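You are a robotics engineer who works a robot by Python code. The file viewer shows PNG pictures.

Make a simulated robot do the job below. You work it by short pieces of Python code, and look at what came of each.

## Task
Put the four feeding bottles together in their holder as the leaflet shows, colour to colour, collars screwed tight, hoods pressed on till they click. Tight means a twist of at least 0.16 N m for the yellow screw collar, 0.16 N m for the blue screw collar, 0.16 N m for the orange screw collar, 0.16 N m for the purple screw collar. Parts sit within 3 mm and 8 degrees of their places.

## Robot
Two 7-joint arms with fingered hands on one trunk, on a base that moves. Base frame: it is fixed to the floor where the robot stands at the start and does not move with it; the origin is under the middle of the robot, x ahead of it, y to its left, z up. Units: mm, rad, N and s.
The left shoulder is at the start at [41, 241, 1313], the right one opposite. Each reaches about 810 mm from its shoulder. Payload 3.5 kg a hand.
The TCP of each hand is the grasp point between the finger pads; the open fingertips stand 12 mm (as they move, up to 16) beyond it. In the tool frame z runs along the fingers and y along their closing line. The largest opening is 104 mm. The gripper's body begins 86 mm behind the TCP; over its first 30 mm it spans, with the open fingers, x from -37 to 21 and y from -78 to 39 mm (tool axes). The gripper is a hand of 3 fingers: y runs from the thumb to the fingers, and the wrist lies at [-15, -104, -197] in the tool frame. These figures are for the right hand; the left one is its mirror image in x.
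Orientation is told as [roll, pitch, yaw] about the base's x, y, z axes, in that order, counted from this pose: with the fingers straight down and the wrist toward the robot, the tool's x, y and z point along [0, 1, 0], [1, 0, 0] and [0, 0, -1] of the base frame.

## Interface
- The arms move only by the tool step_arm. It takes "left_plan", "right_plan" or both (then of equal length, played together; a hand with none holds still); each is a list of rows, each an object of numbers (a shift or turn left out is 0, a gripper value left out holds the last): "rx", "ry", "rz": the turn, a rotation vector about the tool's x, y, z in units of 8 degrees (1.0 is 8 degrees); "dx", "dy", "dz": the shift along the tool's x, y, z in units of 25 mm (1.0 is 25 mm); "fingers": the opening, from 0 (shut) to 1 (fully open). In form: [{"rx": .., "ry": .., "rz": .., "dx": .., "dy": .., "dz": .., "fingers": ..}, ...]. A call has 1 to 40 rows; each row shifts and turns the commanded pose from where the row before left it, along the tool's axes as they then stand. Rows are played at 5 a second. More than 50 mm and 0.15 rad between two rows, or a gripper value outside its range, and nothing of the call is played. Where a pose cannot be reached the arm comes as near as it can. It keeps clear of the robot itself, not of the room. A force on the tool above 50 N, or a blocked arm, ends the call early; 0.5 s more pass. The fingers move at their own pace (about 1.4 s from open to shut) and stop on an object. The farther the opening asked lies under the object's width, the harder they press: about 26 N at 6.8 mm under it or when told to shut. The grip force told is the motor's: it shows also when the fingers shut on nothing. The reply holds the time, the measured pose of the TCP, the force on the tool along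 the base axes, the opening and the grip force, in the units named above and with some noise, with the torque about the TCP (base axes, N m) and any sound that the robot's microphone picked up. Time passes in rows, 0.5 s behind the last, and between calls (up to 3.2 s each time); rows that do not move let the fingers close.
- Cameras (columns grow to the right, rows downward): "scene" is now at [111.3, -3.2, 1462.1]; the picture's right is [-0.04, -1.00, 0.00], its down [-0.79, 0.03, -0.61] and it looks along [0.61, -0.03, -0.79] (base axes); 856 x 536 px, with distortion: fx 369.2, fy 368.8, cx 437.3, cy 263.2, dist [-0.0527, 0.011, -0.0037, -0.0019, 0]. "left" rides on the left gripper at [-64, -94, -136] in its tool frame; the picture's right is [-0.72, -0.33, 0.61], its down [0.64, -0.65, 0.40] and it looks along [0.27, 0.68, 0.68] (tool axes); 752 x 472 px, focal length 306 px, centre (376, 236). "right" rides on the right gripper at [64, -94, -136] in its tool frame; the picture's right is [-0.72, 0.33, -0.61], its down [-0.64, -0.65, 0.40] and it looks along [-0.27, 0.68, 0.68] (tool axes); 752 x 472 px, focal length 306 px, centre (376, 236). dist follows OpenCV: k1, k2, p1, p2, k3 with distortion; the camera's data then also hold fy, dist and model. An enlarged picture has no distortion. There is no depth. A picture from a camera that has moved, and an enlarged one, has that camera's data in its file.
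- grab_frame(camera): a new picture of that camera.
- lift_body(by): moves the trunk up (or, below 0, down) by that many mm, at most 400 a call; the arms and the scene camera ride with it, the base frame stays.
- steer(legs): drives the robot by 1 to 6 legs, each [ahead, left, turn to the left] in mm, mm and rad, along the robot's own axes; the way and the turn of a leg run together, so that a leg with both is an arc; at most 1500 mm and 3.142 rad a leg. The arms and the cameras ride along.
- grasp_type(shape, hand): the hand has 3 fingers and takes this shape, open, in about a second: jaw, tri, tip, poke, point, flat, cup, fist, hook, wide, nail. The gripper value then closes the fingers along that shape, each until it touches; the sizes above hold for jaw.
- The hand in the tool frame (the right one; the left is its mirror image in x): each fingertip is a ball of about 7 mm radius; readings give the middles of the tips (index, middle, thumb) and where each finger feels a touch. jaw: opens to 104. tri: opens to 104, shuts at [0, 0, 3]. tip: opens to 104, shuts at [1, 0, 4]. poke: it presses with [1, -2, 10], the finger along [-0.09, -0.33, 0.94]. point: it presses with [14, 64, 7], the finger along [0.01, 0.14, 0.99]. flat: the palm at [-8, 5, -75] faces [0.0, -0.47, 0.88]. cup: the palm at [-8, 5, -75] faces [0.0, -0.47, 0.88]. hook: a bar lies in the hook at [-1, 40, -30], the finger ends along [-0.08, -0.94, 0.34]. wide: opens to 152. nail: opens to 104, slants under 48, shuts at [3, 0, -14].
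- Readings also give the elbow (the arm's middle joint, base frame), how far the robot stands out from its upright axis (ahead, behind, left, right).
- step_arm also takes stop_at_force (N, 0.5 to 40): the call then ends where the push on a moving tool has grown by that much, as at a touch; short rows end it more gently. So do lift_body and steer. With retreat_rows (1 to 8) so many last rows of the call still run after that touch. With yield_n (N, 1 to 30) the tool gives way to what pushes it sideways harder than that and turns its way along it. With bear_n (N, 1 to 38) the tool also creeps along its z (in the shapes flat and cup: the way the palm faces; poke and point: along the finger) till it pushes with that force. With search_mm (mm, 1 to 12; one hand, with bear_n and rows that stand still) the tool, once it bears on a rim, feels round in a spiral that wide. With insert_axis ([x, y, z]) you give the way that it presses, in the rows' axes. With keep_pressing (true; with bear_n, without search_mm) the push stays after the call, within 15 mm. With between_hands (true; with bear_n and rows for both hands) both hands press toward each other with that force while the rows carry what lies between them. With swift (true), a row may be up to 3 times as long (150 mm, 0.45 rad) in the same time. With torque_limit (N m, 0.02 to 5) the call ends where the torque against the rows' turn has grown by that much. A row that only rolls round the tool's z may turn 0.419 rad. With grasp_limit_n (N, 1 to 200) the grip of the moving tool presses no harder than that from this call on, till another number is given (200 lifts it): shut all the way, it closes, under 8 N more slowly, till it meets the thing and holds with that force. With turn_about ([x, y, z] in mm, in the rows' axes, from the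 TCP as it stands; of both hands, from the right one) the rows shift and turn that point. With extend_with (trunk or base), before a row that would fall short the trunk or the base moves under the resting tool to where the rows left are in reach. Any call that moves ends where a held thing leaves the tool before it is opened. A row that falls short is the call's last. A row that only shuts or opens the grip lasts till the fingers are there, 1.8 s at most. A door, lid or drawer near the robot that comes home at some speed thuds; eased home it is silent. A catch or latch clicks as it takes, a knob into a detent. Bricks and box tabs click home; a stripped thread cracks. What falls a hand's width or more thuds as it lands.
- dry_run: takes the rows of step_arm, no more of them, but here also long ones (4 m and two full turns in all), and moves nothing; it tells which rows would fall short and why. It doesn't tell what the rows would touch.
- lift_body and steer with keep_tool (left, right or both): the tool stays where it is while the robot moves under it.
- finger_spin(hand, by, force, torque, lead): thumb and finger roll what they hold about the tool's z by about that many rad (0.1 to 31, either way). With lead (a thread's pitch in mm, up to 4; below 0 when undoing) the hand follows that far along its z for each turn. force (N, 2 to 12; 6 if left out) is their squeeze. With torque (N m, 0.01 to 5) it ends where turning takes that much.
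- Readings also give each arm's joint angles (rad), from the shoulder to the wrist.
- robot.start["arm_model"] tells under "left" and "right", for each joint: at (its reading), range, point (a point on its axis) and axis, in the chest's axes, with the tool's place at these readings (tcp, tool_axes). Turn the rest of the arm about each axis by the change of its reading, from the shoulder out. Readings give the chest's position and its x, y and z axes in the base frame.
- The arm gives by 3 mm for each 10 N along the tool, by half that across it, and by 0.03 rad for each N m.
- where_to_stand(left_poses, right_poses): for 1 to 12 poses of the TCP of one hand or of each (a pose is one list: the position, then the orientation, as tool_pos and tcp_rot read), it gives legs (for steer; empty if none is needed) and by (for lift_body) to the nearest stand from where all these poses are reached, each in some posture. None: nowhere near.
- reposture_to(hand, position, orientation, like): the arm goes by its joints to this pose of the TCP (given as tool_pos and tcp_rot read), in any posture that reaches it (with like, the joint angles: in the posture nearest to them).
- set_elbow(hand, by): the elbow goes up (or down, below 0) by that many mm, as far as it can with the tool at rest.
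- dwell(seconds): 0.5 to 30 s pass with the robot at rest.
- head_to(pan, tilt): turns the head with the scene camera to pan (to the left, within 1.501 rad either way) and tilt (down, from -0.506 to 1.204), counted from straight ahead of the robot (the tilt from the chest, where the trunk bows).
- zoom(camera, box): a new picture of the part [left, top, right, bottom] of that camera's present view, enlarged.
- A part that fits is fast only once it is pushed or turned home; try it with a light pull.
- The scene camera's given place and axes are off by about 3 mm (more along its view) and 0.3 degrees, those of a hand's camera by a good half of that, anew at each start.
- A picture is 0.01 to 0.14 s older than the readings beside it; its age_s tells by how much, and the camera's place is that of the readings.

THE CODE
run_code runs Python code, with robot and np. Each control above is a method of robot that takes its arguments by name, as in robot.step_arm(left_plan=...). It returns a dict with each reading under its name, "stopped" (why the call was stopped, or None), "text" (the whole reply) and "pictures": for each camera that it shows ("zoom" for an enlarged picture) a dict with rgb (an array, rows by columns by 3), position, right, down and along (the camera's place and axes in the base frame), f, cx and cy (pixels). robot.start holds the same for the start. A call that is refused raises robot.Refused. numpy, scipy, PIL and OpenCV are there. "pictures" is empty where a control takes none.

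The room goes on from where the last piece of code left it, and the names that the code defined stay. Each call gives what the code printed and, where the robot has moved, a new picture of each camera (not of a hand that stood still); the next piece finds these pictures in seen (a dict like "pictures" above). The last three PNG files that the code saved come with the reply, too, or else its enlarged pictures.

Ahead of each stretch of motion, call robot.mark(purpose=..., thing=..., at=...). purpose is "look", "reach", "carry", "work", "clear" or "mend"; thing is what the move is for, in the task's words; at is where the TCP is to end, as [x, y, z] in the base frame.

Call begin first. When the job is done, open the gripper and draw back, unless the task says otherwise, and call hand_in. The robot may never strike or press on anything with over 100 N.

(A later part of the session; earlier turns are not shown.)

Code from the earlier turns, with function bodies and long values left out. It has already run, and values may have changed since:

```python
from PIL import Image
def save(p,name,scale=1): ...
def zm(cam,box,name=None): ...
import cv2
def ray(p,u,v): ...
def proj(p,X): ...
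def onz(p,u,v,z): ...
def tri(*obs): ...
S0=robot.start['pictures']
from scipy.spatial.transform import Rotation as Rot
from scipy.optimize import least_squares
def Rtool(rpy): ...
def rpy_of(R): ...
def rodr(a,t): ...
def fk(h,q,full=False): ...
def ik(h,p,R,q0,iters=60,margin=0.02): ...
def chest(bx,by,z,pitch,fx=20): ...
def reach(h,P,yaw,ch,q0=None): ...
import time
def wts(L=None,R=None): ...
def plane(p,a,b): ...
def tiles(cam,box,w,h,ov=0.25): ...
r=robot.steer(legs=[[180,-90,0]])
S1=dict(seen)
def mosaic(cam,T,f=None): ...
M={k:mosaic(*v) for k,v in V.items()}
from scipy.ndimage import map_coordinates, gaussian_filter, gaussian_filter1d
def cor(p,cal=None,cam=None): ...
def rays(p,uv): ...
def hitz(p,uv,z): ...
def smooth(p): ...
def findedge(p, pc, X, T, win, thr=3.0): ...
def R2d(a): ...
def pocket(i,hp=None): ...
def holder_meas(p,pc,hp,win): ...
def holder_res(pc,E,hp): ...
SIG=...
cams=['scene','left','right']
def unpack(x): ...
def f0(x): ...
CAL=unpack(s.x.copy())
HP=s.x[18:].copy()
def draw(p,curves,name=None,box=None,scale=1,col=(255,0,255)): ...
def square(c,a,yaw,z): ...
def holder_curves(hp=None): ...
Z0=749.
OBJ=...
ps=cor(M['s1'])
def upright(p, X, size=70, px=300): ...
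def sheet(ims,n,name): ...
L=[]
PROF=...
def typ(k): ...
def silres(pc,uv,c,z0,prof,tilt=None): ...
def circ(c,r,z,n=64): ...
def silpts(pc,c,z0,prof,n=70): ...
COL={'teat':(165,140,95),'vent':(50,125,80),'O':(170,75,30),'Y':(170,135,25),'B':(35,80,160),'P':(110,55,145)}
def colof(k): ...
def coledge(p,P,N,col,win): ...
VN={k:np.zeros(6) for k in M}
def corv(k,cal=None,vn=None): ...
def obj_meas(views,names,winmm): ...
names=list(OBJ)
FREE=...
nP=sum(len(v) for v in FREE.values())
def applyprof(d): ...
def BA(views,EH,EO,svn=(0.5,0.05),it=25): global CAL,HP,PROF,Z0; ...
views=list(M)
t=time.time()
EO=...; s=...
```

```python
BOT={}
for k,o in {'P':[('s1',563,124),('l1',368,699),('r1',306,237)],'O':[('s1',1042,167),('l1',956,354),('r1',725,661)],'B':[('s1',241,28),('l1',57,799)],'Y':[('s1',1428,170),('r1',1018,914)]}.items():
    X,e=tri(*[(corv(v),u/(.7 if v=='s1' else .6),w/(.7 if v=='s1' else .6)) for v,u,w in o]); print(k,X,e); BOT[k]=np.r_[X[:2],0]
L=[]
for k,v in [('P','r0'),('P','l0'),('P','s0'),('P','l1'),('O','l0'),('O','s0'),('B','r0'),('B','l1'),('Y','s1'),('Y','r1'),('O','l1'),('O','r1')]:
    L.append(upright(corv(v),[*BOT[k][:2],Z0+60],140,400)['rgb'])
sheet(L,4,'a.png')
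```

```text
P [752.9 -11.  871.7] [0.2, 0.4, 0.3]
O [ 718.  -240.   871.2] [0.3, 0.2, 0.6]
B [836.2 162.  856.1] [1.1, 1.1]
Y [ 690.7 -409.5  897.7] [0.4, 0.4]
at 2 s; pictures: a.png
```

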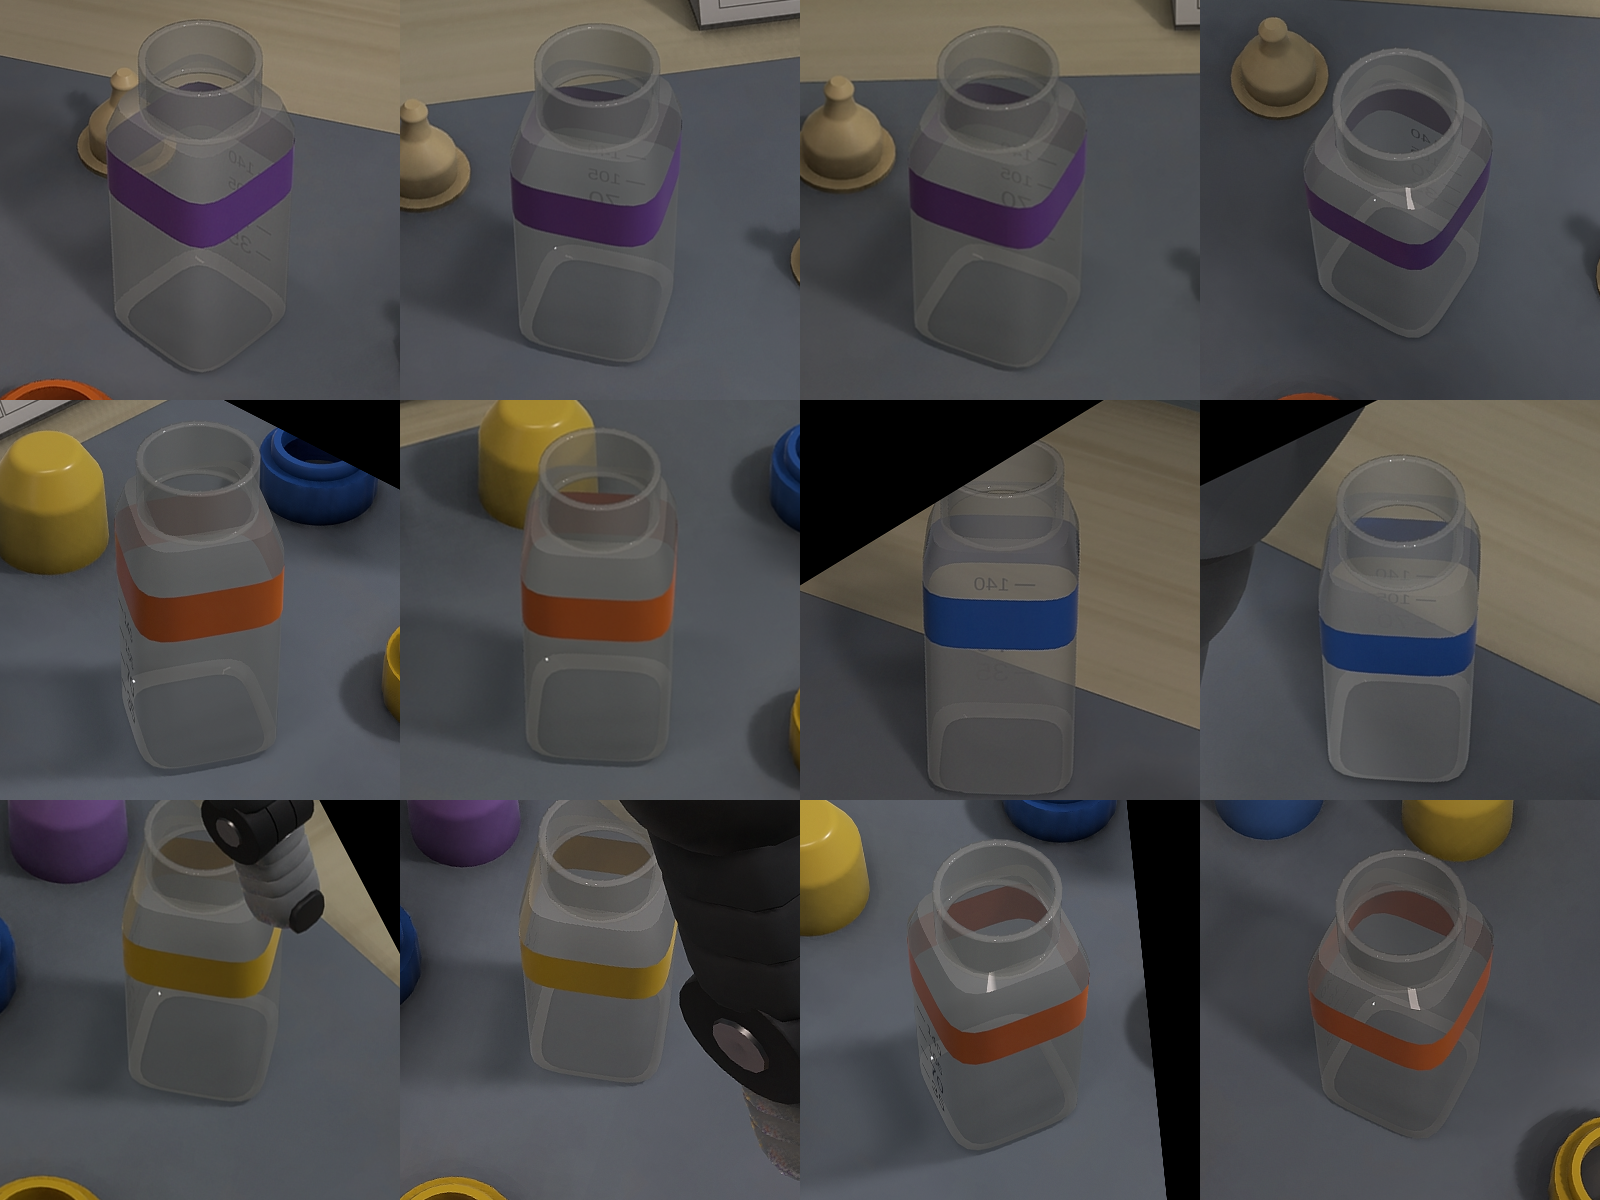

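```python
BOT['B'][:2]=hitz(corv('l1'),[57/.6,799/.6],871.4)[0,:2]; BOT['Y'][:2]=hitz(corv('r1'),[1018/.6,914/.6],871.4)[0,:2]
for k,y in zip('POBY',(-.45,-.35,.55,-.6)): BOT[k][2]=y
BP=np.array([26.,9,66,85])  # half width, corner radius, band low, band high
def rsq(c,yaw,w,rc,z,n=6,m=8):
    P=[];N=[]
    for q in range(4):
        Rq=R2d(yaw+q*np.pi/2)
        for s in np.linspace(-(w-rc),w-rc,m,endpoint=False): P.append(Rq@[w,s]);N.append(Rq@[1,0])
        for a in np.linspace(0,np.pi/2,n,endpoint=False): nn=np.array([np.cos(a),np.sin(a)]);P.append(Rq@(w-rc+rc*nn));N.append(Rq@nn)
    P=np.array(P)+c; return np.c_[P,np.full(len(P),z)],np.array(N)
def sdfsq(X,c,yaw,w,rc):
    q=np.abs((X[:,:2]-c)@R2d(yaw))-(w-rc); return np.linalg.norm(np.maximum(q,0),axis=1)+np.minimum(q.max(1),0)-rc
def band_meas(p,pc,k,b,z0,winmm):
    out=[]
    for zi,sg in ((2,-1),(3,1)):
        X,Nn=rsq(b[:2],b[2],BP[0],BP[1],z0+BP[zi])
        v=pc['position']-X; f=(v[:,:2]*Nn).sum(1)/np.linalg.norm(v,axis=1)>0.15
        X=X[f];Nn=Nn[f]
        if len(X)==0 or np.any((X-pc['position'])@pc['along']<20): continue
        a=proj(pc,X); t=proj(pc,X+np.c_[-Nn[:,1],Nn[:,0],0*Nn[:,0]]*.3)-a; t/=np.linalg.norm(t,axis=1)[:,None]; n=np.stack([-t[:,1],t[:,0]],1)
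        up=proj(pc,X+[0,0,sg])-a; n*=np.sign((n*up).sum(1))[:,None]
        uv,ok=coledge(p,a,n,np.array(COL[k],float),max(3,winmm*pc['f']/np.mean((X-pc['position'])@pc['along'])))
        out+=[(*u,zi) for u in uv[ok]]
    return np.array(out)
for wm in (7,4,2,1.2):
    EB={(v,k):band_meas(M[v],corv(v),k,BOT[k],Z0,wm) for v in views for k in BOT}
    EB={k:v for k,v in EB.items() if len(v)>8}; pcs={v:corv(v) for v in views}
    def fb(x):
        b=dict(zip('POBY',x[:12].reshape(4,3))); bp=x[12:]
        return np.concatenate([sdfsq(hitz(pcs[v],E[:,:2],Z0+bp[E[:,2].astype(int)]),b[k][:2],b[k][2],bp[0],bp[1]) for (v,k),E in EB.items()])/0.3
    s=least_squares(fb,np.r_[np.concatenate([BOT[k] for k in 'POBY']),BP],loss='cauchy',x_scale='jac')
    BOT=dict(zip('POBY',s.x[:12].reshape(4,3).copy())); BP=s.x[12:].copy()
    print({k:v.round(3).tolist() for k,v in BOT.items()},BP.round(2),np.median(abs(s.fun))*.3)
print({k:len(v) for k,v in EB.items()})
def botcurves(b,z0,H=123.2):
    cl=lambda A:np.vstack([A,A[:1]])
    return [cl(rsq(b[:2],b[2],BP[0],BP[1],z0+h)[0]) for h in (0,BP[2],BP[3],96)]+[circ(b,r,z0+h) for r,h in [(20,H),(17.5,H),(20,H-18)]]
L=[]
for k,v in [('P','r0'),('P','l0'),('P','s0'),('P','l1'),('O','l0'),('O','s0'),('B','r0'),('B','l1'),('Y','s1'),('Y','r1'),('O','l1'),('O','r1')]:
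    L.append(draw(upright(corv(v),[*BOT[k][:2],Z0+60],140,400),botcurves(BOT[k],Z0)))
sheet(L,4,'a.png')
```

```text
{'P': [755.153, -10.373, -0.468], 'O': [718.0, -240.0, -0.35], 'B': [826.189, 155.611, 0.559], 'Y': [706.738, -424.113, -0.571]} [26.  9. 66. 85.] 1.137544108857604
{'P': [754.87, -10.273, -0.443], 'O': [719.313, -240.186, -0.449], 'B': [826.866, 155.71, 0.512], 'Y': [709.491, -425.825, -0.861]} [26.09 12.1  65.75 85.62] 0.1055095780635007
{'P': [754.854, -10.272, -0.444], 'O': [719.312, -240.165, -0.445], 'B': [826.855, 155.719, 0.513], 'Y': [709.369, -426.116, -0.885]} [26.09 12.19 65.75 85.62] 0.10843250702450824
{'P': [754.847, -10.273, -0.444], 'O': [719.305, -240.166, -0.444], 'B': [826.848, 155.719, 0.513], 'Y': [709.367, -426.108, -0.886]} [26.08 12.17 65.75 85.62] 0.10842810608915167
{('s0', 'P'): 48, ('s0', 'O'): 34, ('s0', 'B'): 19, ('s0', 'Y'): 13, ('l0', 'P'): 35, ('l0', 'O'): 35, ('l0', 'B'): 34, ('r0', 'P'): 48, ('r0', 'O'): 33, ('r0', 'B'): 34, ('r0', 'Y'): 9, ('s1', 'P'): 41, ('s1', 'O'): 35, ('s1', 'B'): 17, ('s1', 'Y'): 34, ('l1', 'P'): 29, ('l1', 'O'): 34, ('l1', 'B'): 33, ('r1', 'P'): 33, ('r1', 'O'): 48, ('r1', 'B'): 21, ('r1', 'Y'): 33}
at 2 s; pictures: a.png
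```

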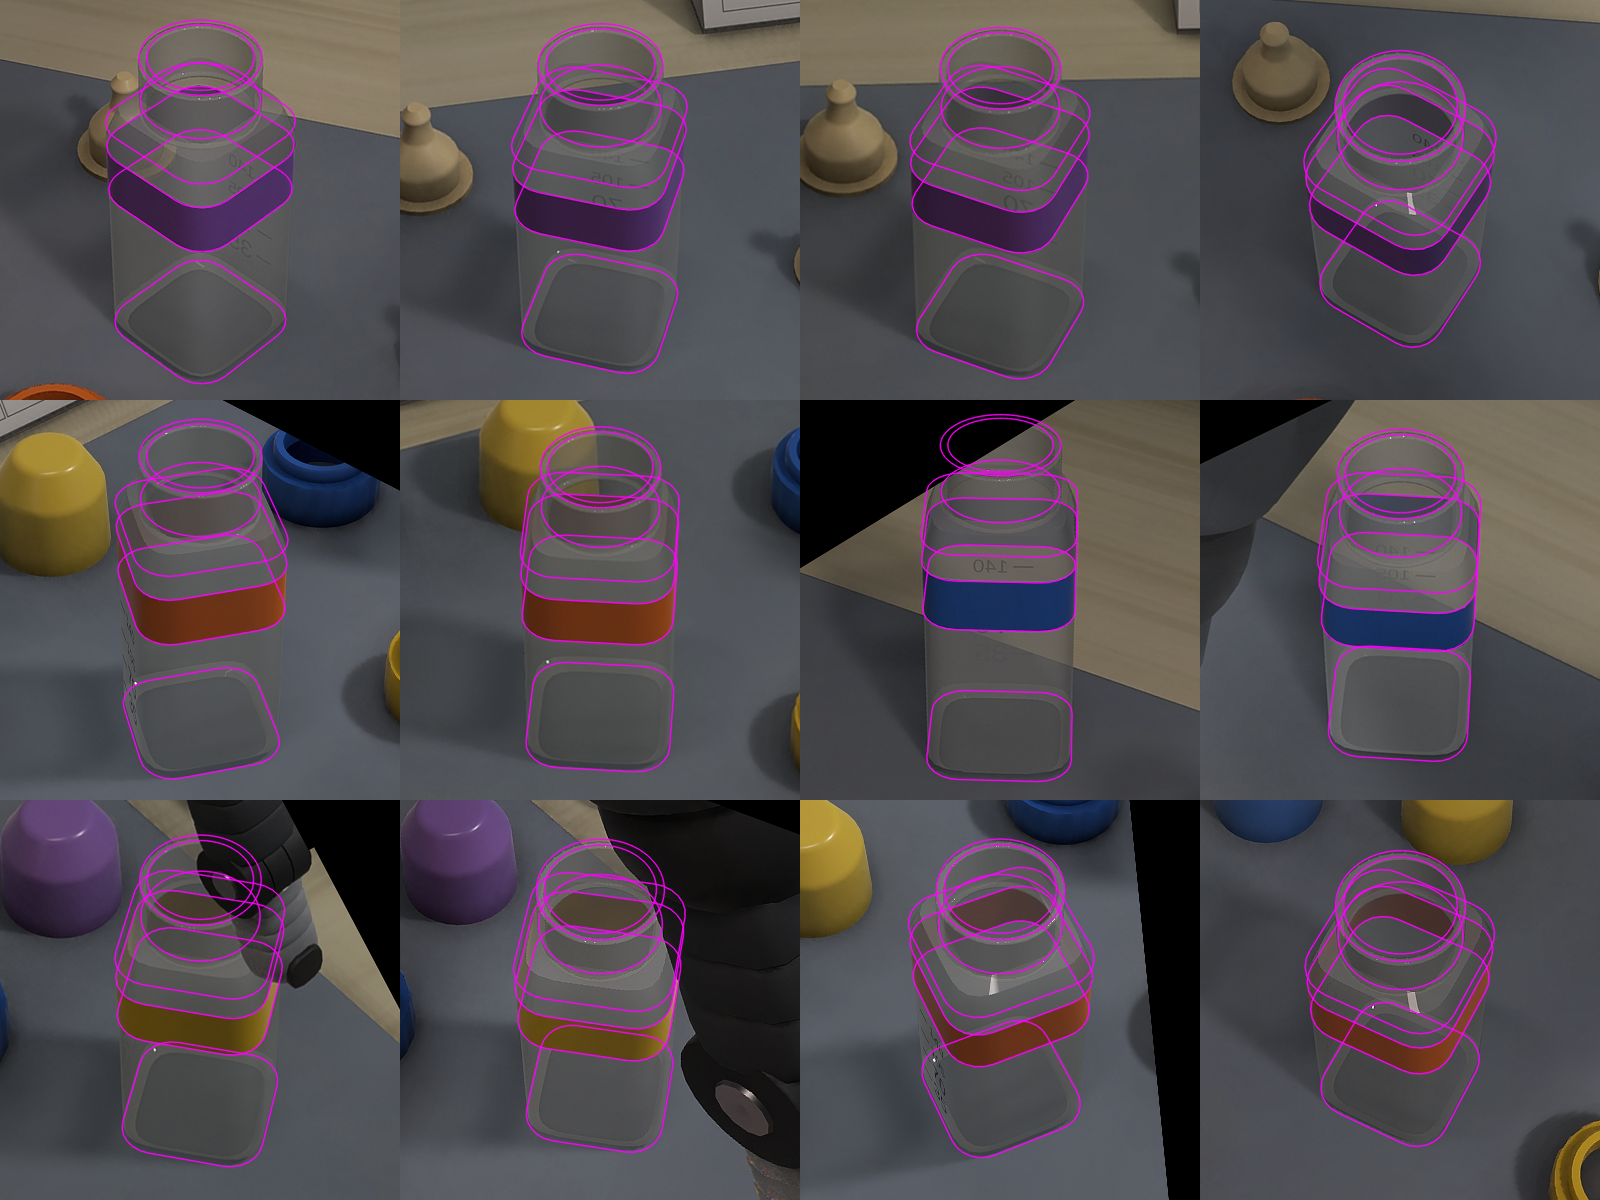

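```python
PK={k:pocket(i) for i,k in enumerate('YBOP')}
def margin(h,P,yaw,ch,q0=None):
    q,e=reach(h,P,yaw,ch,q0); return e,q
poses=[('left','botB',[*BOT['B'][:2],826],[.513]),('left','botP',[*BOT['P'][:2],826],[-.444]),('left','pkP',[*PK['P'],885],[0]),('left','pkB',[*PK['B'],885],[0]),
('right','botY',[*BOT['Y'][:2],826],[.685]),('right','botY',[*BOT['Y'][:2],826],[-.886]),('right','botO',[*BOT['O'][:2],826],[-.444]),('right','pkY',[*PK['Y'],885],[0]),('right','pkO',[*PK['O'],885],[0]),
('left','ventNL',[*OBJ['ventNL'],905],[0]),('left','vY',[*PK['Y'],980],[-.4]),('left','vB',[*PK['B'],980],[-.4]),('left','vP',[*PK['P'],980],[-.6]),
('left','teatB',[*OBJ['teatB'],757],[0]),('right','teatC',[*OBJ['teatC'],757],[.3]),('right','colB',[*OBJ['colB'],757],[0]),('right','colP',[*OBJ['colP'],757],[0]),
('right','hoodB',[*OBJ['hoodB'],768],[0]),('right','hoodY',[*OBJ['hoodY'],768],[0]),('right','hoodP',[*OBJ['hoodP'],768],[0]),('right','hP',[*PK['P'],958],[0.2]),('right','hY',[*PK['Y'],958],[0.5])]
print([p[1] for p in poses])
for z in (1254,1214,1184,1154,1124):
    ch=chest(180,-89.6,z,0.058)
    print(z,[int(reach(h,P,y[0],ch)[1]) for h,n,P,y in poses])
print(wts([[*OBJ['teatB'],757,0,0,0]],[[*OBJ['hoodB'],768,0,0,0]]))
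print(wts([[*OBJ['teatB'],757,0,0,0],[*PK['B'],930,0,0,-.4]],[[*OBJ['hoodB'],768,0,0,0],[*PK['P'],958,0,0,.2],[*PK['Y'],958,0,0,.5]]))
print(wts([[*BOT['B'][:2],826,0,0,.513],[*PK['P'],885,0,0,0]],[[*PK['Y'],885,0,0,0],[*BOT['Y'][:2],826,0,0,-.886]]))
```

```text
['botB', 'botP', 'pkP', 'pkB', 'botY', 'botY', 'botO', 'pkY', 'pkO', 'ventNL', 'vY', 'vB', 'vP', 'teatB', 'teatC', 'colB', 'colP', 'hoodB', 'hoodY', 'hoodP', 'hP', 'hY']
1254 [0, 0, 0, 0, 0, 0, 0, 0, 0, 0, 0, 0, 0, 16, 0, 0, 0, 31, 13, 11, 0, 0]
1214 [0, 0, 0, 0, 0, 0, 0, 0, 0, 0, 0, 0, 0, 0, 0, 0, 0, 14, 0, 0, 0, 0]
1184 [0, 0, 0, 0, 0, 0, 0, 0, 0, 0, 0, 19, 0, 0, 0, 0, 0, 1, 0, 0, 0, 0]
1154 [0, 0, 0, 0, 0, 0, 0, 0, 0, 0, 0, 39, 0, 0, 0, 0, 0, 0, 0, 0, 0, 0]
1124 [0, 0, 0, 0, 0, 0, 0, 0, 0, 0, 80, 59, 0, 0, 0, 0, 0, 0, 0, 0, 0, 0]
([], -300.0)
([[-75.0, 0.0, 0.0]], -400.0)
([[-75.0, 0.0, 0.0]], -400.0)
at 2 s; pictures: scene
```

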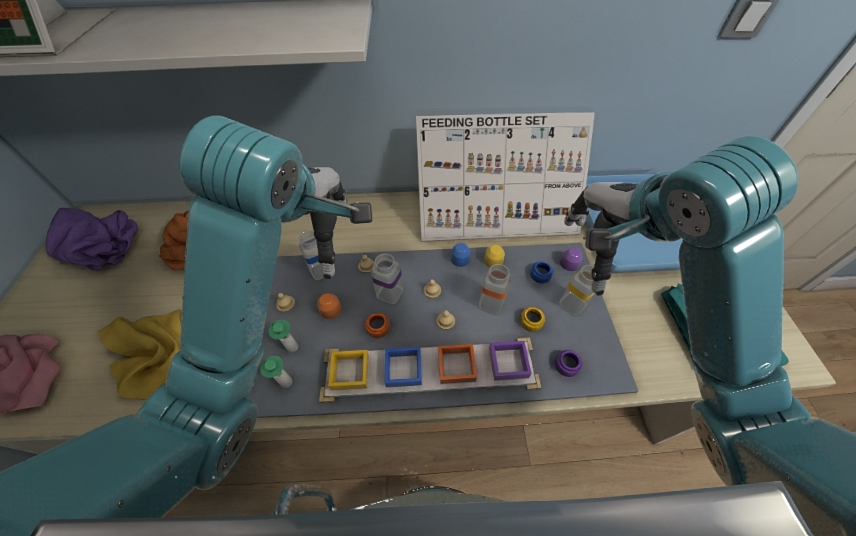

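```python
g=robot.grab_frame(camera='right'); print(g.keys(), g['text'])
ST={k:v for k,v in robot.start.items() if k!='pictures'}; ST.update({k:v for k,v in r.items() if k!='pictures'})
def camA(p):
    u,_,vt=np.linalg.svd(np.array([p['right'],p['down'],p['along']],float).T); return u@vt
PAIRS={'left':[],'right':[]}
def addpair(h,rd,p):
    Rt=Rtool(rd[h+'_tcp_rot']); PAIRS[h].append((Rt.T@(p['position']-np.array(rd[h+'_tool_pos'])),Rt.T@camA(p)))
for h in PAIRS: addpair(h,robot.start,S0[h]); addpair(h,r,S1[h]); print(h,[(a.round(1),b.round(4)) for a,b in PAIRS[h]]); print(S1[h]['position'],M[h[0]+'1']['position'])
from scipy.spatial.transform import Slerp
def path(p0,Rs,f0,wps,v=32,w=0.12,blend=25,ease=(3,4),n=None,vend=None):
    """wps: list of (pos, yaw or R or None, fingers or None). Returns list of (p,R,f)."""
    P=[np.array(p0,float)];RR=[Rs];F=[f0]
    for p,y,f in wps:
        P.append(np.array(p,float)); RR.append(RR[-1] if y is None else (Rtool([0,0,y]) if np.isscalar(y) else y)); F.append(F[-1] if f is None else f)
    seg=[max(np.linalg.norm(P[i+1]-P[i]),np.linalg.norm(Rot.from_matrix(RR[i].T@RR[i+1]).as_rotvec())*v/w,1e-3) for i in range(len(wps))]
    s=np.r_[0,np.cumsum(seg)]; N=max(int(s[-1]*2),20); ss=np.linspace(0,s[-1],N)
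    rv=np.array([Rot.from_matrix(R@Rs.T).as_rotvec() for R in RR])
    A=np.c_[np.array(P),rv,F]; D=np.stack([np.interp(ss,s,A[:,j]) for j in range(7)],1)
    k=int(min(blend,s[-1]/2.2)/(ss[1]-ss[0]))
    if k>0 and len(wps)>1:
        E=np.vstack([2*D[0]-D[k:0:-1],D,2*D[-1]-D[-2:-k-2:-1]]); ker=np.ones(2*k+1)/(2*k+1)
        D=np.stack([np.convolve(E[:,j],ker,'valid') for j in range(7)],1)
    def prof(m):
        i=np.arange(m); return np.minimum(1,np.minimum((i+1)/(ease[0]+.5),(m-i)/(ease[1]+.5)))
    m=1
    while prof(m).sum()*v<s[-1]: m+=1
    if n: m=max(m,n)
    u=np.cumsum(prof(m)); u=u/u[-1]*s[-1]
    Q=np.stack([np.interp(u,ss,D[:,j]) for j in range(7)],1)
    return [(q[:3],Rot.from_rotvec(q[3:6]).as_matrix()@Rs,float(np.clip(q[6],0,1))) for q in Q]
def torows(p0,Rs,T,fing=True):
    rows=[]; p=np.array(p0,float);R=Rs
    for q,Rn,f in T:
        d=R.T@(q-p)/25; a=Rot.from_matrix(R.T@Rn).as_rotvec()/np.radians(8)
        row=dict(dx=float(d[0]),dy=float(d[1]),dz=float(d[2]),rx=float(a[0]),ry=float(a[1]),rz=float(a[2]))
        if fing: row['fingers']=f
        rows.append(row); p,R=q,Rn
    return rows
def cur(h): return np.array(ST[h+'_tool_pos'],float),Rtool(ST[h+'_tcp_rot'])
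def dry(h,wps):
    p,R=cur(h); T=[(np.array(q,float),Rtool([0,0,y]) if np.isscalar(y) else y,1) for q,y in wps]
    return robot.dry_run(**{h+'_plan':torows(p,R,T,False)})['text']
print(dry('left',[([*BOT['B'][:2],920],.513),([*BOT['B'][:2],826],.513),([*PK['B'],885],.02),([*PK['B'],838],.02),([*BOT['P'][:2],920],-.444),([*BOT['P'][:2],826],-.444),([*PK['P'],885],.02),([*PK['P'],838],.02)]))
print(dry('right',[([*BOT['O'][:2],920],-.444),([*BOT['O'][:2],826],-.444),([*PK['O'],885],.02),([*PK['O'],838],.02),([*BOT['Y'][:2],920],.685),([*BOT['Y'][:2],826],.685),([*PK['Y'],885],.02),([*PK['Y'],838],.02)]))
```

```text
dict_keys(['stopped', 'text', 'taken', 'pictures']) taken
left [(array([ -64.8,  -94.3, -138.1]), array([[-0.7195,  0.6405,  0.2683],
       [-0.3271, -0.6534,  0.6827],
       [ 0.6126,  0.4034,  0.6797]])), (array([ -64.7,  -93.7, -136.3]), array([[-0.7191,  0.6411,  0.2679],
       [-0.3277, -0.6529,  0.6828],
       [ 0.6127,  0.4032,  0.6797]]))]
[ 541.4  -32.7 1218.5] [ 541.4  -32.7 1218.5]
right [(array([  64.6,  -94. , -136.6]), array([[-0.7189, -0.6409, -0.2693],
       [ 0.326 , -0.6529,  0.6837],
       [-0.614 ,  0.4037,  0.6783]])), (array([  63.5,  -93.3, -134.8]), array([[-0.7186, -0.6415, -0.2684],
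       [ 0.3261, -0.6518,  0.6847],
       [-0.6142,  0.4045,  0.6776]]))]
[ 503.  -247.9 1218.6] [ 503.  -247.9 1218.6]
left hand would fall short: row 2 (row 2: the arm is stretched; short by 7.0 mm and 0.0 rad; the last pose is in reach with the trunk moved by -50.0 mm; with extend_with the robot looks for a place from which the rows are in reach)
left fingertips at the last pose, as now bent (base frame): [[630.0, -259.0, 836.0], [631.0, -242.0, 835.0], [513.0, -256.0, 837.0]]
every row is in reach
right fingertips at the last pose, as now bent (base frame): [[623.0, 68.0, 834.0], [625.0, 51.0, 833.0], [507.0, 60.0, 835.0]]
at 2 s; pictures: scene
```

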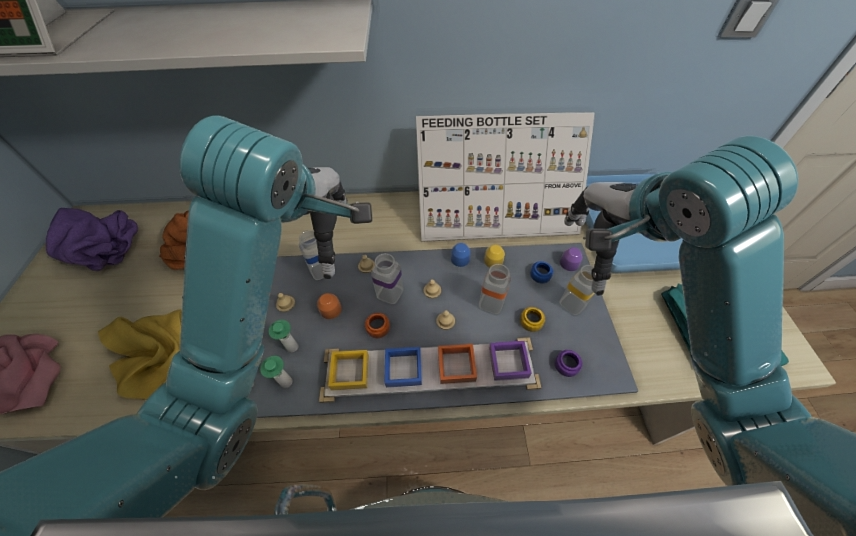

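```python
LAST={}
def mount(h):
    T=np.array([a for a,b in PAIRS[h]]); nom=np.array([64 if h=='right' else -64,-94,-136.])
    t=(T.sum(0)+nom*4)/(len(T)+4); u,_,vt=np.linalg.svd(sum(b for a,b in PAIRS[h])); return t,u@vt
def toolfromcam(h,p):
    t,Rm=mount(h); Rt=camA(p)@Rm.T; return np.array(p['position'])-Rt@t,Rt
def upd(r,pair=True):
    global ST
    ST.update({k:v for k,v in r.items() if k!='pictures'})
    for h in ('left','right'):
        if pair and h in r.get('pictures',{}): addpair(h,r,r['pictures'][h])
def snap(h):
    p=robot.grab_frame(camera=h)['pictures'][h]; p['cam']=h; LAST[h]=p; return p
def cur(h): return toolfromcam(h,snap(h))
def show(r,hs=('left','right')):
    extra=[l for l in r['text'].split('\n') if not any(l.startswith(k) for k in ('clock','left_','right_','trunk travel','robot x','stands out','chest','head pan'))]
    print('t',r.get('clock'),'stopped:',r['stopped'],extra)
    for h in hs:
        print(' ',h,{k[len(h)+1:]:(np.array(v).tolist() if not isinstance(v,str) else v) for k,v in r.items() if k.startswith(h+'_')})
FG={'left':1.0,'right':1.0}
def go(left=None,right=None,delay=None,still=0,v=32,w=0.12,blend=25,ease=(3,4),quiet=False,test=False,**kw):
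    plans={};TT={}
    for h,wps in (('left',left),('right',right)):
        if wps is None: continue
        p,R=cur(h); T=path(p,R,FG[h],wps,v=v,w=w,blend=blend,ease=ease); TT[h]=T
        fing=any(x[2] is not None for x in wps)
        plans[h]=[{'dx':0.}]*((delay or {}).get(h,0))+torows(p,R,T,fing)
    n=max(len(x) for x in plans.values())+still
    for h in plans: plans[h]=plans[h]+[{'dx':0.}]*(n-len(plans[h]))
    if test:
        print(n,'rows',robot.dry_run(**{h+'_plan':x[:40] for h,x in plans.items()})['text']); return TT
    for i in range(0,n,40):
        r=robot.step_arm(**{h+'_plan':x[i:i+40] for h,x in plans.items()},**kw); upd(r)
        if r['stopped']: break
    for h in TT: FG[h]=TT[h][-1][2]
    if not quiet or r['stopped']: show(r,list(plans))
    return r
def op(mm): return mm/104.
robot.mark(purpose='reach',thing='orange feeding bottle and blue feeding bottle',at=[*BOT['O'][:2].round(),826])
r=robot.lift_body(by=-100); upd(r); print(r['text'])
TT=go(left=[([*BOT['B'][:2],905],BOT['B'][2],op(78))],right=[([*BOT['O'][:2],905],BOT['O'][2],op(78))],test=True)
```

```text
clock: 3.6
left_tool_pos: [635.4, 32.2, 983.2]
left_tcp_rot: [0.001, -0.002, 0.0]
left_contact_force: [0.3, -0.3, -0.7]
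left_wrist_torque: [0.02, 0.01, 0.02]
left_finger_gap: 103.8
left_grip_force: 0.1
left_shape: jaw
left_fingertips: [[-6.9, 58.1, 3.4], [10.7, 59.2, 4.0], [0.4, -59.3, 2.7]]
left_joint angles: [0.508, -0.18, -0.293, 2.225, -0.267, -2.007, 0.129]
left_elbow: [381.1, 89.6, 949.4]
right_tool_pos: [596.3, -311.4, 983.7]
right_tcp_rot: [0.001, -0.002, 0.001]
right_contact_force: [-0.8, 0.4, -0.2]
right_wrist_torque: [0.03, 0.01, 0.03]
right_finger_gap: 103.7
right_grip_force: 0.0
right_shape: jaw
right_fingertips: [[7.0, 57.6, 2.3], [-11.2, 59.5, 4.8], [0.5, -58.6, 1.9]]
right_joint angles: [0.496, 0.466, -0.257, 2.449, 0.398, -2.011, 0.572]
right_elbow: [368.5, -458.1, 966.6]
trunk travel left (down, up): [-308.0, 446.0]
robot x, y, heading: [176.3, -89.7, -0.001]
stands out: [533.0, 240.0, 302.0, 437.0]
chest position: [221.5, -89.9, 1214.3]
chest axes: [[0.9928, 0.0, -0.1201], [0.0, 1.0, -0.0001], [0.1201, 0.0001, 0.9928]]
head pan, tilt: [-0.044, 0.915]
11 rows every row is in reach
left fingertips at the last pose, as now bent (base frame): [[880.0, 177.0, 900.0], [873.0, 193.0, 899.0], [775.0, 125.0, 902.0]]
right fingertips at the last pose, as now bent (base frame): [[773.0, -259.0, 900.0], [766.0, -275.0, 899.0], [665.0, -214.0, 901.0]]
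at 4 s; pictures: scene, right, left
```

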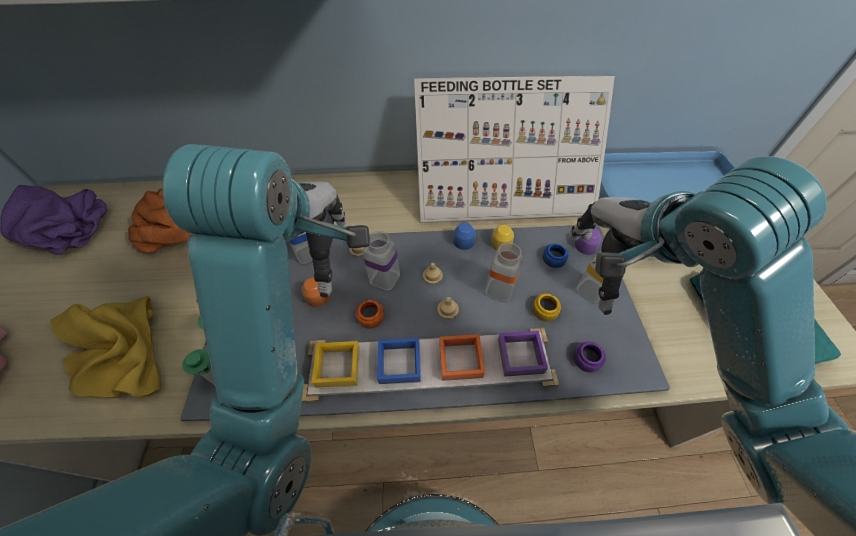

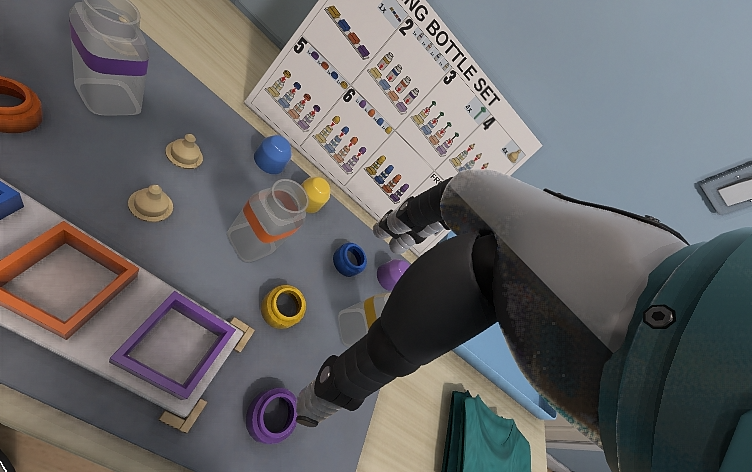

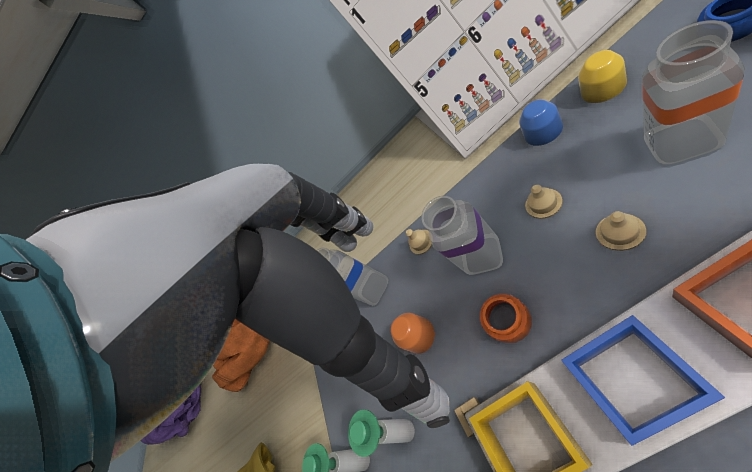

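```python
def view(name,cam,box=None,w=None):
    if cam=='scene': box=box or [170,215,680,420]; w=w or 200; h=w*536/856
    else: box=box or ([300,0,752,472] if cam=='left' else [0,0,452,472]); w=w or 250; h=w*472/752
    M[name]=mosaic(cam,tiles(cam,box,w,h,0.12)); VN[name]=np.zeros(6); return M[name]
view('l2','left');view('r2','right');view('s2','scene')
r=go(left=[([*BOT['B'][:2],905],BOT['B'][2],op(78))],right=[([*BOT['O'][:2],905],BOT['O'][2],op(78))])
for h in ('left','right'): p,R=cur(h); print(h,p.round(1),rpy_of(R).round(4))
view('l3','left');view('r3','right');view('s3','scene');
```

```text
t 6.3 stopped: None ["left joints allow a turn about the tool's z of: [1.571, -0.873]", "right joints allow a turn about the tool's z of: [0.873, -2.967]"]
  left {'tool_pos': [826.0, 153.6, 904.9], 'tcp_rot': [0.002, 0.003, 0.513], 'contact_force': [0.2, -0.2, 0.6], 'wrist_torque': [0.01, -0.02, 0.01], 'finger_gap': 77.5, 'grip_force': 0.1, 'shape': 'jaw', 'fingertips': [[-5.3, 48.0, 4.2], [11.7, 45.7, 4.2], [-0.1, -45.8, 2.7]], 'joint angles': [0.925, 0.213, -0.447, 1.272, 0.01, -1.508, 0.81], 'elbow': [472.0, 200.1, 1023.9]}
  right {'tool_pos': [718.3, -239.3, 903.1], 'tcp_rot': [-0.005, 0.003, -0.44], 'contact_force': [0.7, -0.7, -1.1], 'wrist_torque': [0.02, -0.02, 0.02], 'finger_gap': 80.0, 'grip_force': 0.1, 'shape': 'jaw', 'fingertips': [[5.7, 45.9, 4.0], [-11.0, 45.9, 3.8], [-0.8, -46.6, 3.3]], 'joint angles': [0.71, 0.188, -0.616, 1.775, -0.065, -1.813, 0.96], 'elbow': [428.0, -368.8, 975.0]}
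left [826.2 154.3 903.8] [-1.000e-04  2.400e-03  5.142e-01]
right [ 717.8 -240.5  902.6] [-0.0048  0.0035 -0.4411]
at 6 s; pictures: scene, right, left, 197_zoom.png, 198_zoom.png, 199_zoom.png
```

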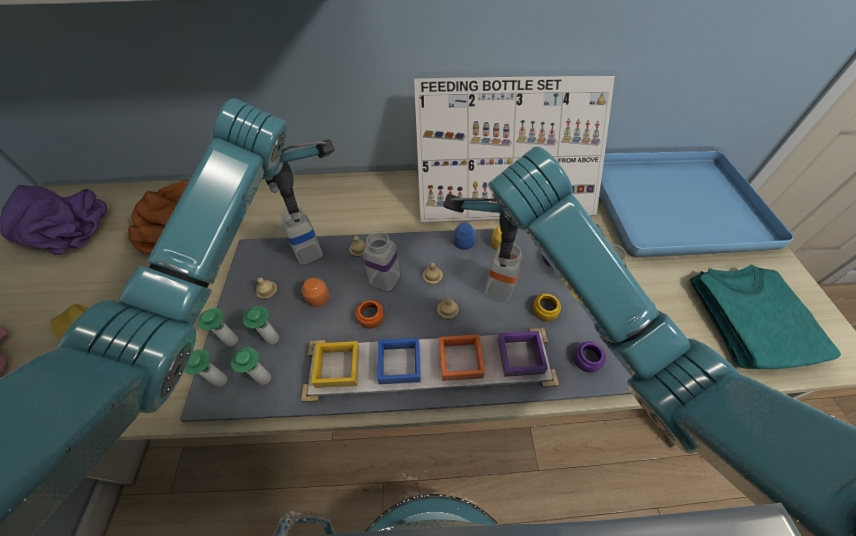

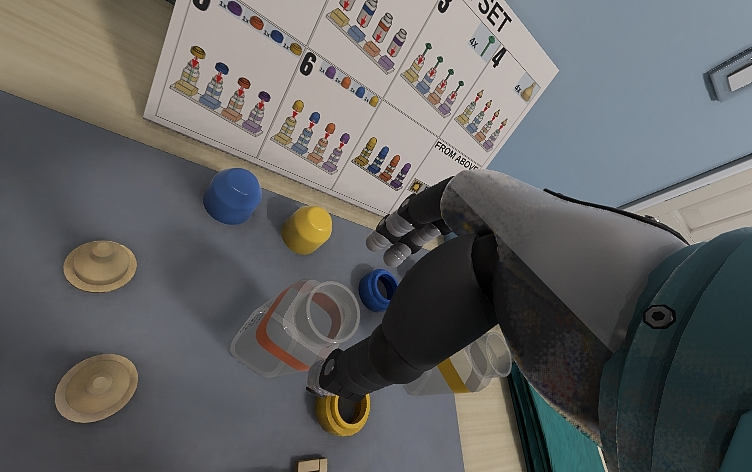

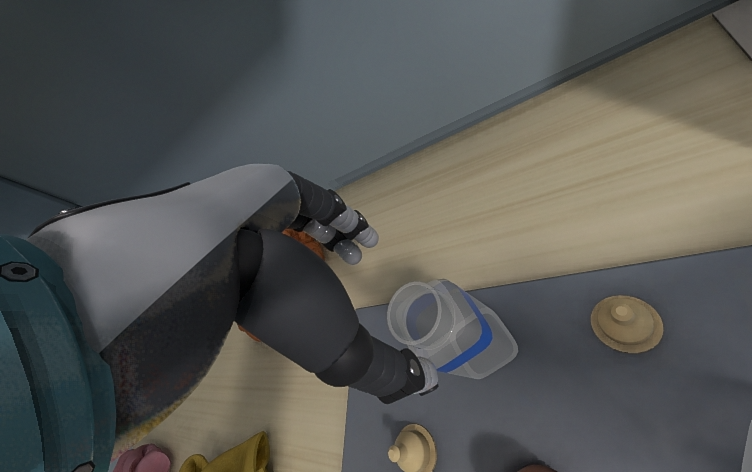

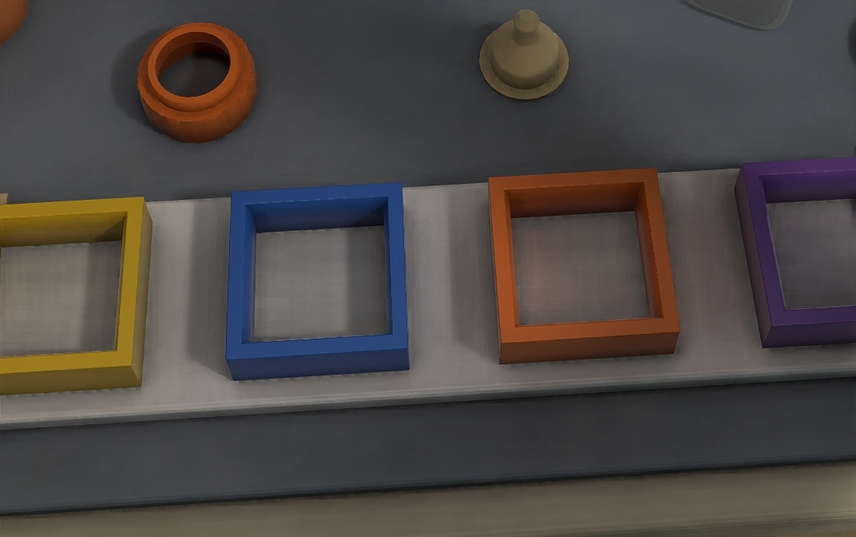

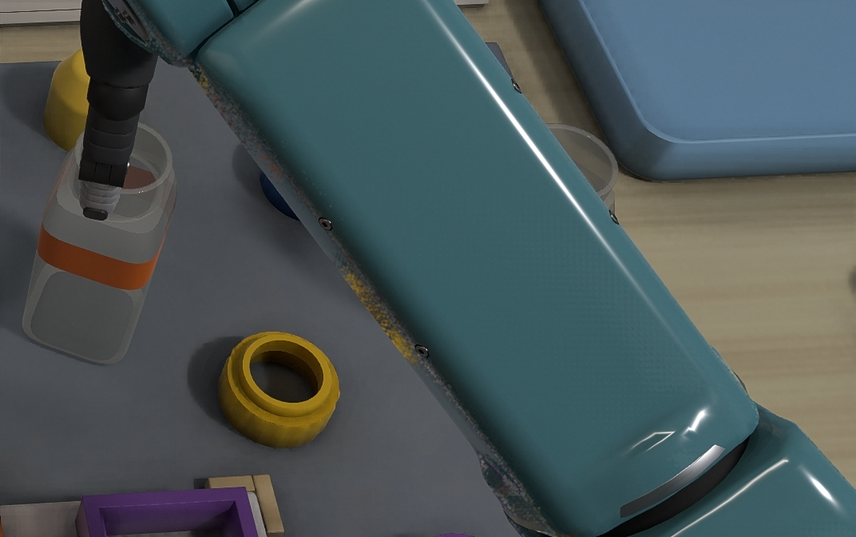

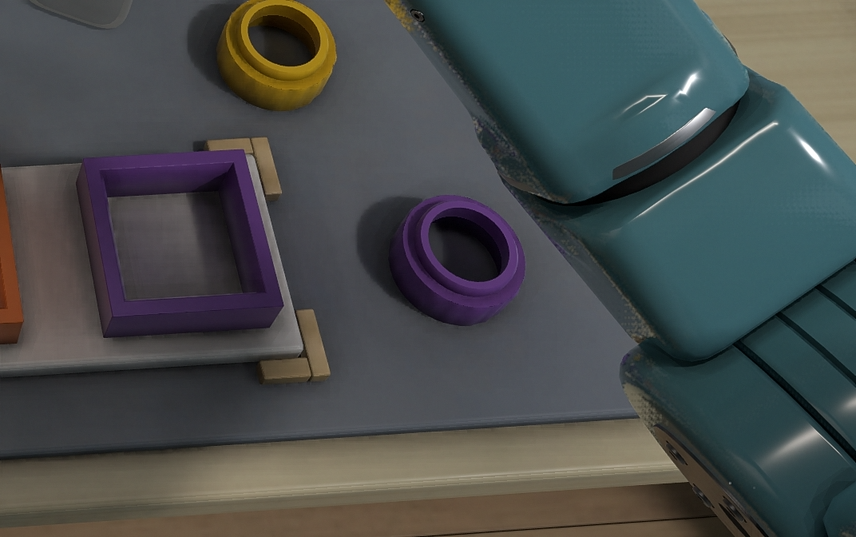

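```python
def tiny(): Image.fromarray(np.zeros((8,8,3),np.uint8)).save('t.png')
from scipy.sparse import lil_matrix
def BA(views,EH,EO,EB,svn=(0.4,0.03),it=8):
    global CAL,HP,Z0,PROF,BOT,BP
    nv=len(views); no=len(names); i1=27+2*no; i2=i1+nP; i3=i2+16
    x0=np.r_[np.concatenate([CAL[c] for c in cams]),HP,Z0,np.concatenate([OBJ[k] for k in names]),np.zeros(nP),np.concatenate([BOT[k] for k in 'POBY']),BP,np.concatenate([VN[v] for v in views])]
    pidx={};j=i1
    for t,fr in FREE.items(): pidx[t]=list(range(j,j+len(fr))); j+=len(fr)
    def pcv(x,v):
        c=M[v]['cam']; ci=cams.index(c); vi=views.index(v)
        key=(v,x[6*ci:6*ci+6].tobytes(),x[i3+6*vi:i3+6*vi+6].tobytes())
        if key not in cache: cache[key]=cor(M[v],{c:x[6*ci:6*ci+6]+x[i3+6*vi:i3+6*vi+6]})
        return cache[key]
    def vix(v): ci=cams.index(M[v]['cam']); vi=views.index(v); return list(range(6*ci,6*ci+6))+list(range(i3+6*vi,i3+6*vi+6))
    B=[]
    for v in views:
        if len(EH.get(v,[])): B.append((lambda x,v=v:holder_res(pcv(x,v),EH[v],x[18:26]),vix(v)+list(range(18,26))))
    for (v,k),uv in EO.items():
        j=27+2*names.index(k); B.append((lambda x,v=v,k=k,uv=uv,j=j:silres(pcv(x,v),uv,x[j:j+2],x[26],applyprof(x[i1:i2])[typ(k)]),vix(v)+[26,j,j+1]+pidx[typ(k)]))
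    for (v,k),E in EB.items():
        j=i2+3*'POBY'.index(k); B.append((lambda x,v=v,E=E,j=j:sdfsq(hitz(pcv(x,v),E[:,:2],x[26]+x[i2+12:i3][E[:,2].astype(int)]),x[j:j+2],x[j+2],x[i2+12],x[i2+13]),vix(v)+[26,j,j+1,j+2]+list(range(i2+12,i3))))
    sig=np.r_[np.concatenate([SIG[c] for c in cams]),[50,50,1,.03,5,5,50,50],50,np.full(2*no,50),np.full(nP,2),np.full(16,20),np.tile(np.repeat(svn,3),nv)]
    mu=x0.copy(); mu[:18]=0; mu[21]=105; mu[i3:]=0; x=x0.copy()
    for _ in range(it):
        cache={}; Hh=np.diag(1/sig**2); g=(x-mu)/sig**2; allr=[]
        for f,ix in B:
            r0=f(x); J=[]
            for j in ix:
                xx=x.copy(); xx[j]+=1e-4; J.append((f(xx)-r0)/1e-4)
            J=np.array(J).T; wv=0.25/0.09/(1+(r0/0.3)**2); Hh[np.ix_(ix,ix)]+=J.T@(J*wv[:,None]); g[ix]+=J.T@(wv*r0); allr.append(r0)
        dx=-np.linalg.solve(Hh,g); x+=dx
    CAL=unpack(x.copy()); HP=x[18:26].copy(); Z0=x[26]; OBJ.update(zip(names,x[27:i1].reshape(-1,2).copy())); PROF=applyprof(x[i1:i2]); BOT=dict(zip('POBY',x[i2:i2+12].reshape(4,3).copy())); BP=x[i2+12:i3].copy(); VN.update(zip(views,x[i3:].reshape(-1,6).copy()))
    sd=np.sqrt(np.diag(np.linalg.inv(Hh)))
    print('med',np.median(np.abs(np.concatenate(allr))).round(3),'step',np.abs(dx).max().round(3),'HP',HP.round(3).tolist(),'Z0',round(Z0,2),'sd',sd[:27].round(2).tolist())
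views=list(M); t=time.time()
for wp,wm in [(6,2.5),(3.5,1.2)]:
    EH={v:holder_meas(M[v],corv(v),HP,wp) for v in views}; EO=obj_meas(views,names,wm)
    EB={(v,k):band_meas(M[v],corv(v),k,BOT[k],Z0,wm) for v in views for k in BOT}; EB={k:v for k,v in EB.items() if len(v)>8}
    BA(views,EH,EO,EB)
def report():
    print({c:CAL[c].round(2).tolist() for c in cams}); print({c:VN[c].round(2).tolist() for c in views})
    print({k:OBJ[k].round(1).tolist() for k in names}); print({k:v.round(3).tolist() for k,v in BOT.items()},BP.round(2))
    for k in PROF: print(k,PROF[k].round(1).tolist())
report(); print(time.time()-t); tiny()
```

```text
med 0.091 step 0.005 HP [564.811, 60.658, 0.021, 104.988, 34.736, 27.053, 784.019, 760.303] Z0 748.73 sd [0.7, 0.79, 1.04, 0.04, 0.04, 0.04, 0.78, 0.65, 0.95, 0.04, 0.04, 0.04, 0.78, 0.66, 0.96, 0.04, 0.04, 0.04, 0.64, 0.58, 0.0, 0.03, 0.04, 0.05, 1.09, 1.09, 1.1]
med 0.087 step 0.001 HP [564.826, 60.644, 0.021, 104.989, 34.728, 27.014, 784.075, 760.34] Z0 748.81 sd [0.7, 0.79, 1.04, 0.04, 0.04, 0.04, 0.78, 0.65, 0.95, 0.04, 0.04, 0.04, 0.78, 0.66, 0.96, 0.04, 0.04, 0.04, 0.64, 0.58, 0.0, 0.03, 0.04, 0.05, 1.09, 1.09, 1.1]
{'scene': [-0.1, -1.73, -2.71, -0.11, 0.37, -0.23], 'left': [2.63, 0.25, 0.28, -0.04, 0.07, -0.12], 'right': [-0.31, -0.99, -4.44, 0.02, 0.23, 0.14]}
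{'s0': [0.02, 0.16, -0.11, 0.01, 0.0, -0.0], 'l0': [-0.06, 0.43, 0.3, 0.0, -0.03, 0.0], 'r0': [0.62, 0.23, 0.24, 0.03, 0.02, -0.02], 's1': [-0.04, -0.06, 0.01, -0.0, 0.0, -0.01], 'l1': [-0.15, 0.29, -0.05, -0.03, -0.01, -0.02], 'r1': [-0.27, 0.29, 0.01, -0.03, -0.02, 0.02], 'l2': [0.59, -0.31, -0.53, 0.01, 0.05, 0.01], 'r2': [-0.54, 0.12, -0.23, -0.02, -0.01, 0.02], 's2': [0.04, -0.09, 0.11, -0.0, -0.0, 0.0], 'l3': [-0.12, -0.39, 0.29, 0.01, -0.01, -0.0], 'r3': [0.16, -0.73, -0.17, 0.02, 0.02, -0.01], 's3': [-0.01, -0.07, -0.03, -0.01, 0.0, 0.0]}
{'teatA': [735.0, 225.0], 'teatB': [835.9, 48.8], 'teatC': [758.8, -107.9], 'teatD': [677.7, -134.2], 'colO': [667.2, 12.6], 'colY': [667.8, -322.2], 'colP': [564.2, -376.3], 'colB': [793.0, -369.7], 'hoodO': [715.9, 120.5], 'hoodB': [848.6, -179.8], 'hoodY': [839.6, -261.8], 'hoodP': [823.9, -448.9], 'ventFR': [627.3, 189.5], 'ventFL': [625.7, 264.4], 'ventNR': [552.3, 188.0], 'ventNL': [550.7, 262.9]}
{'P': [753.95, -10.631, -0.444], 'O': [718.413, -240.725, -0.444], 'B': [826.022, 155.44, 0.512], 'Y': [708.44, -426.886, -0.888]} [26.06 12.13 65.49 85.36]
teat [[20.2, 0.0], [20.2, 2.2], [15.0, 2.2], [15.0, 13.7], [7.6, 23.2], [5.0, 29.0], [5.7, 35.3], [3.0, 39.3]]
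col [[25.2, 0.0], [25.2, 19.1], [21.2, 19.2], [21.2, 23.6], [20.0, 25.1]]
hood [[24.0, 0.0], [22.6, 30.7], [14.7, 44.2]]
vent [[20.2, 79.2], [20.2, 81.7], [10.5, 81.8], [10.5, 89.7], [9.3, 91.2]]
51.097070932388306
at 6 s; pictures: t.png
```

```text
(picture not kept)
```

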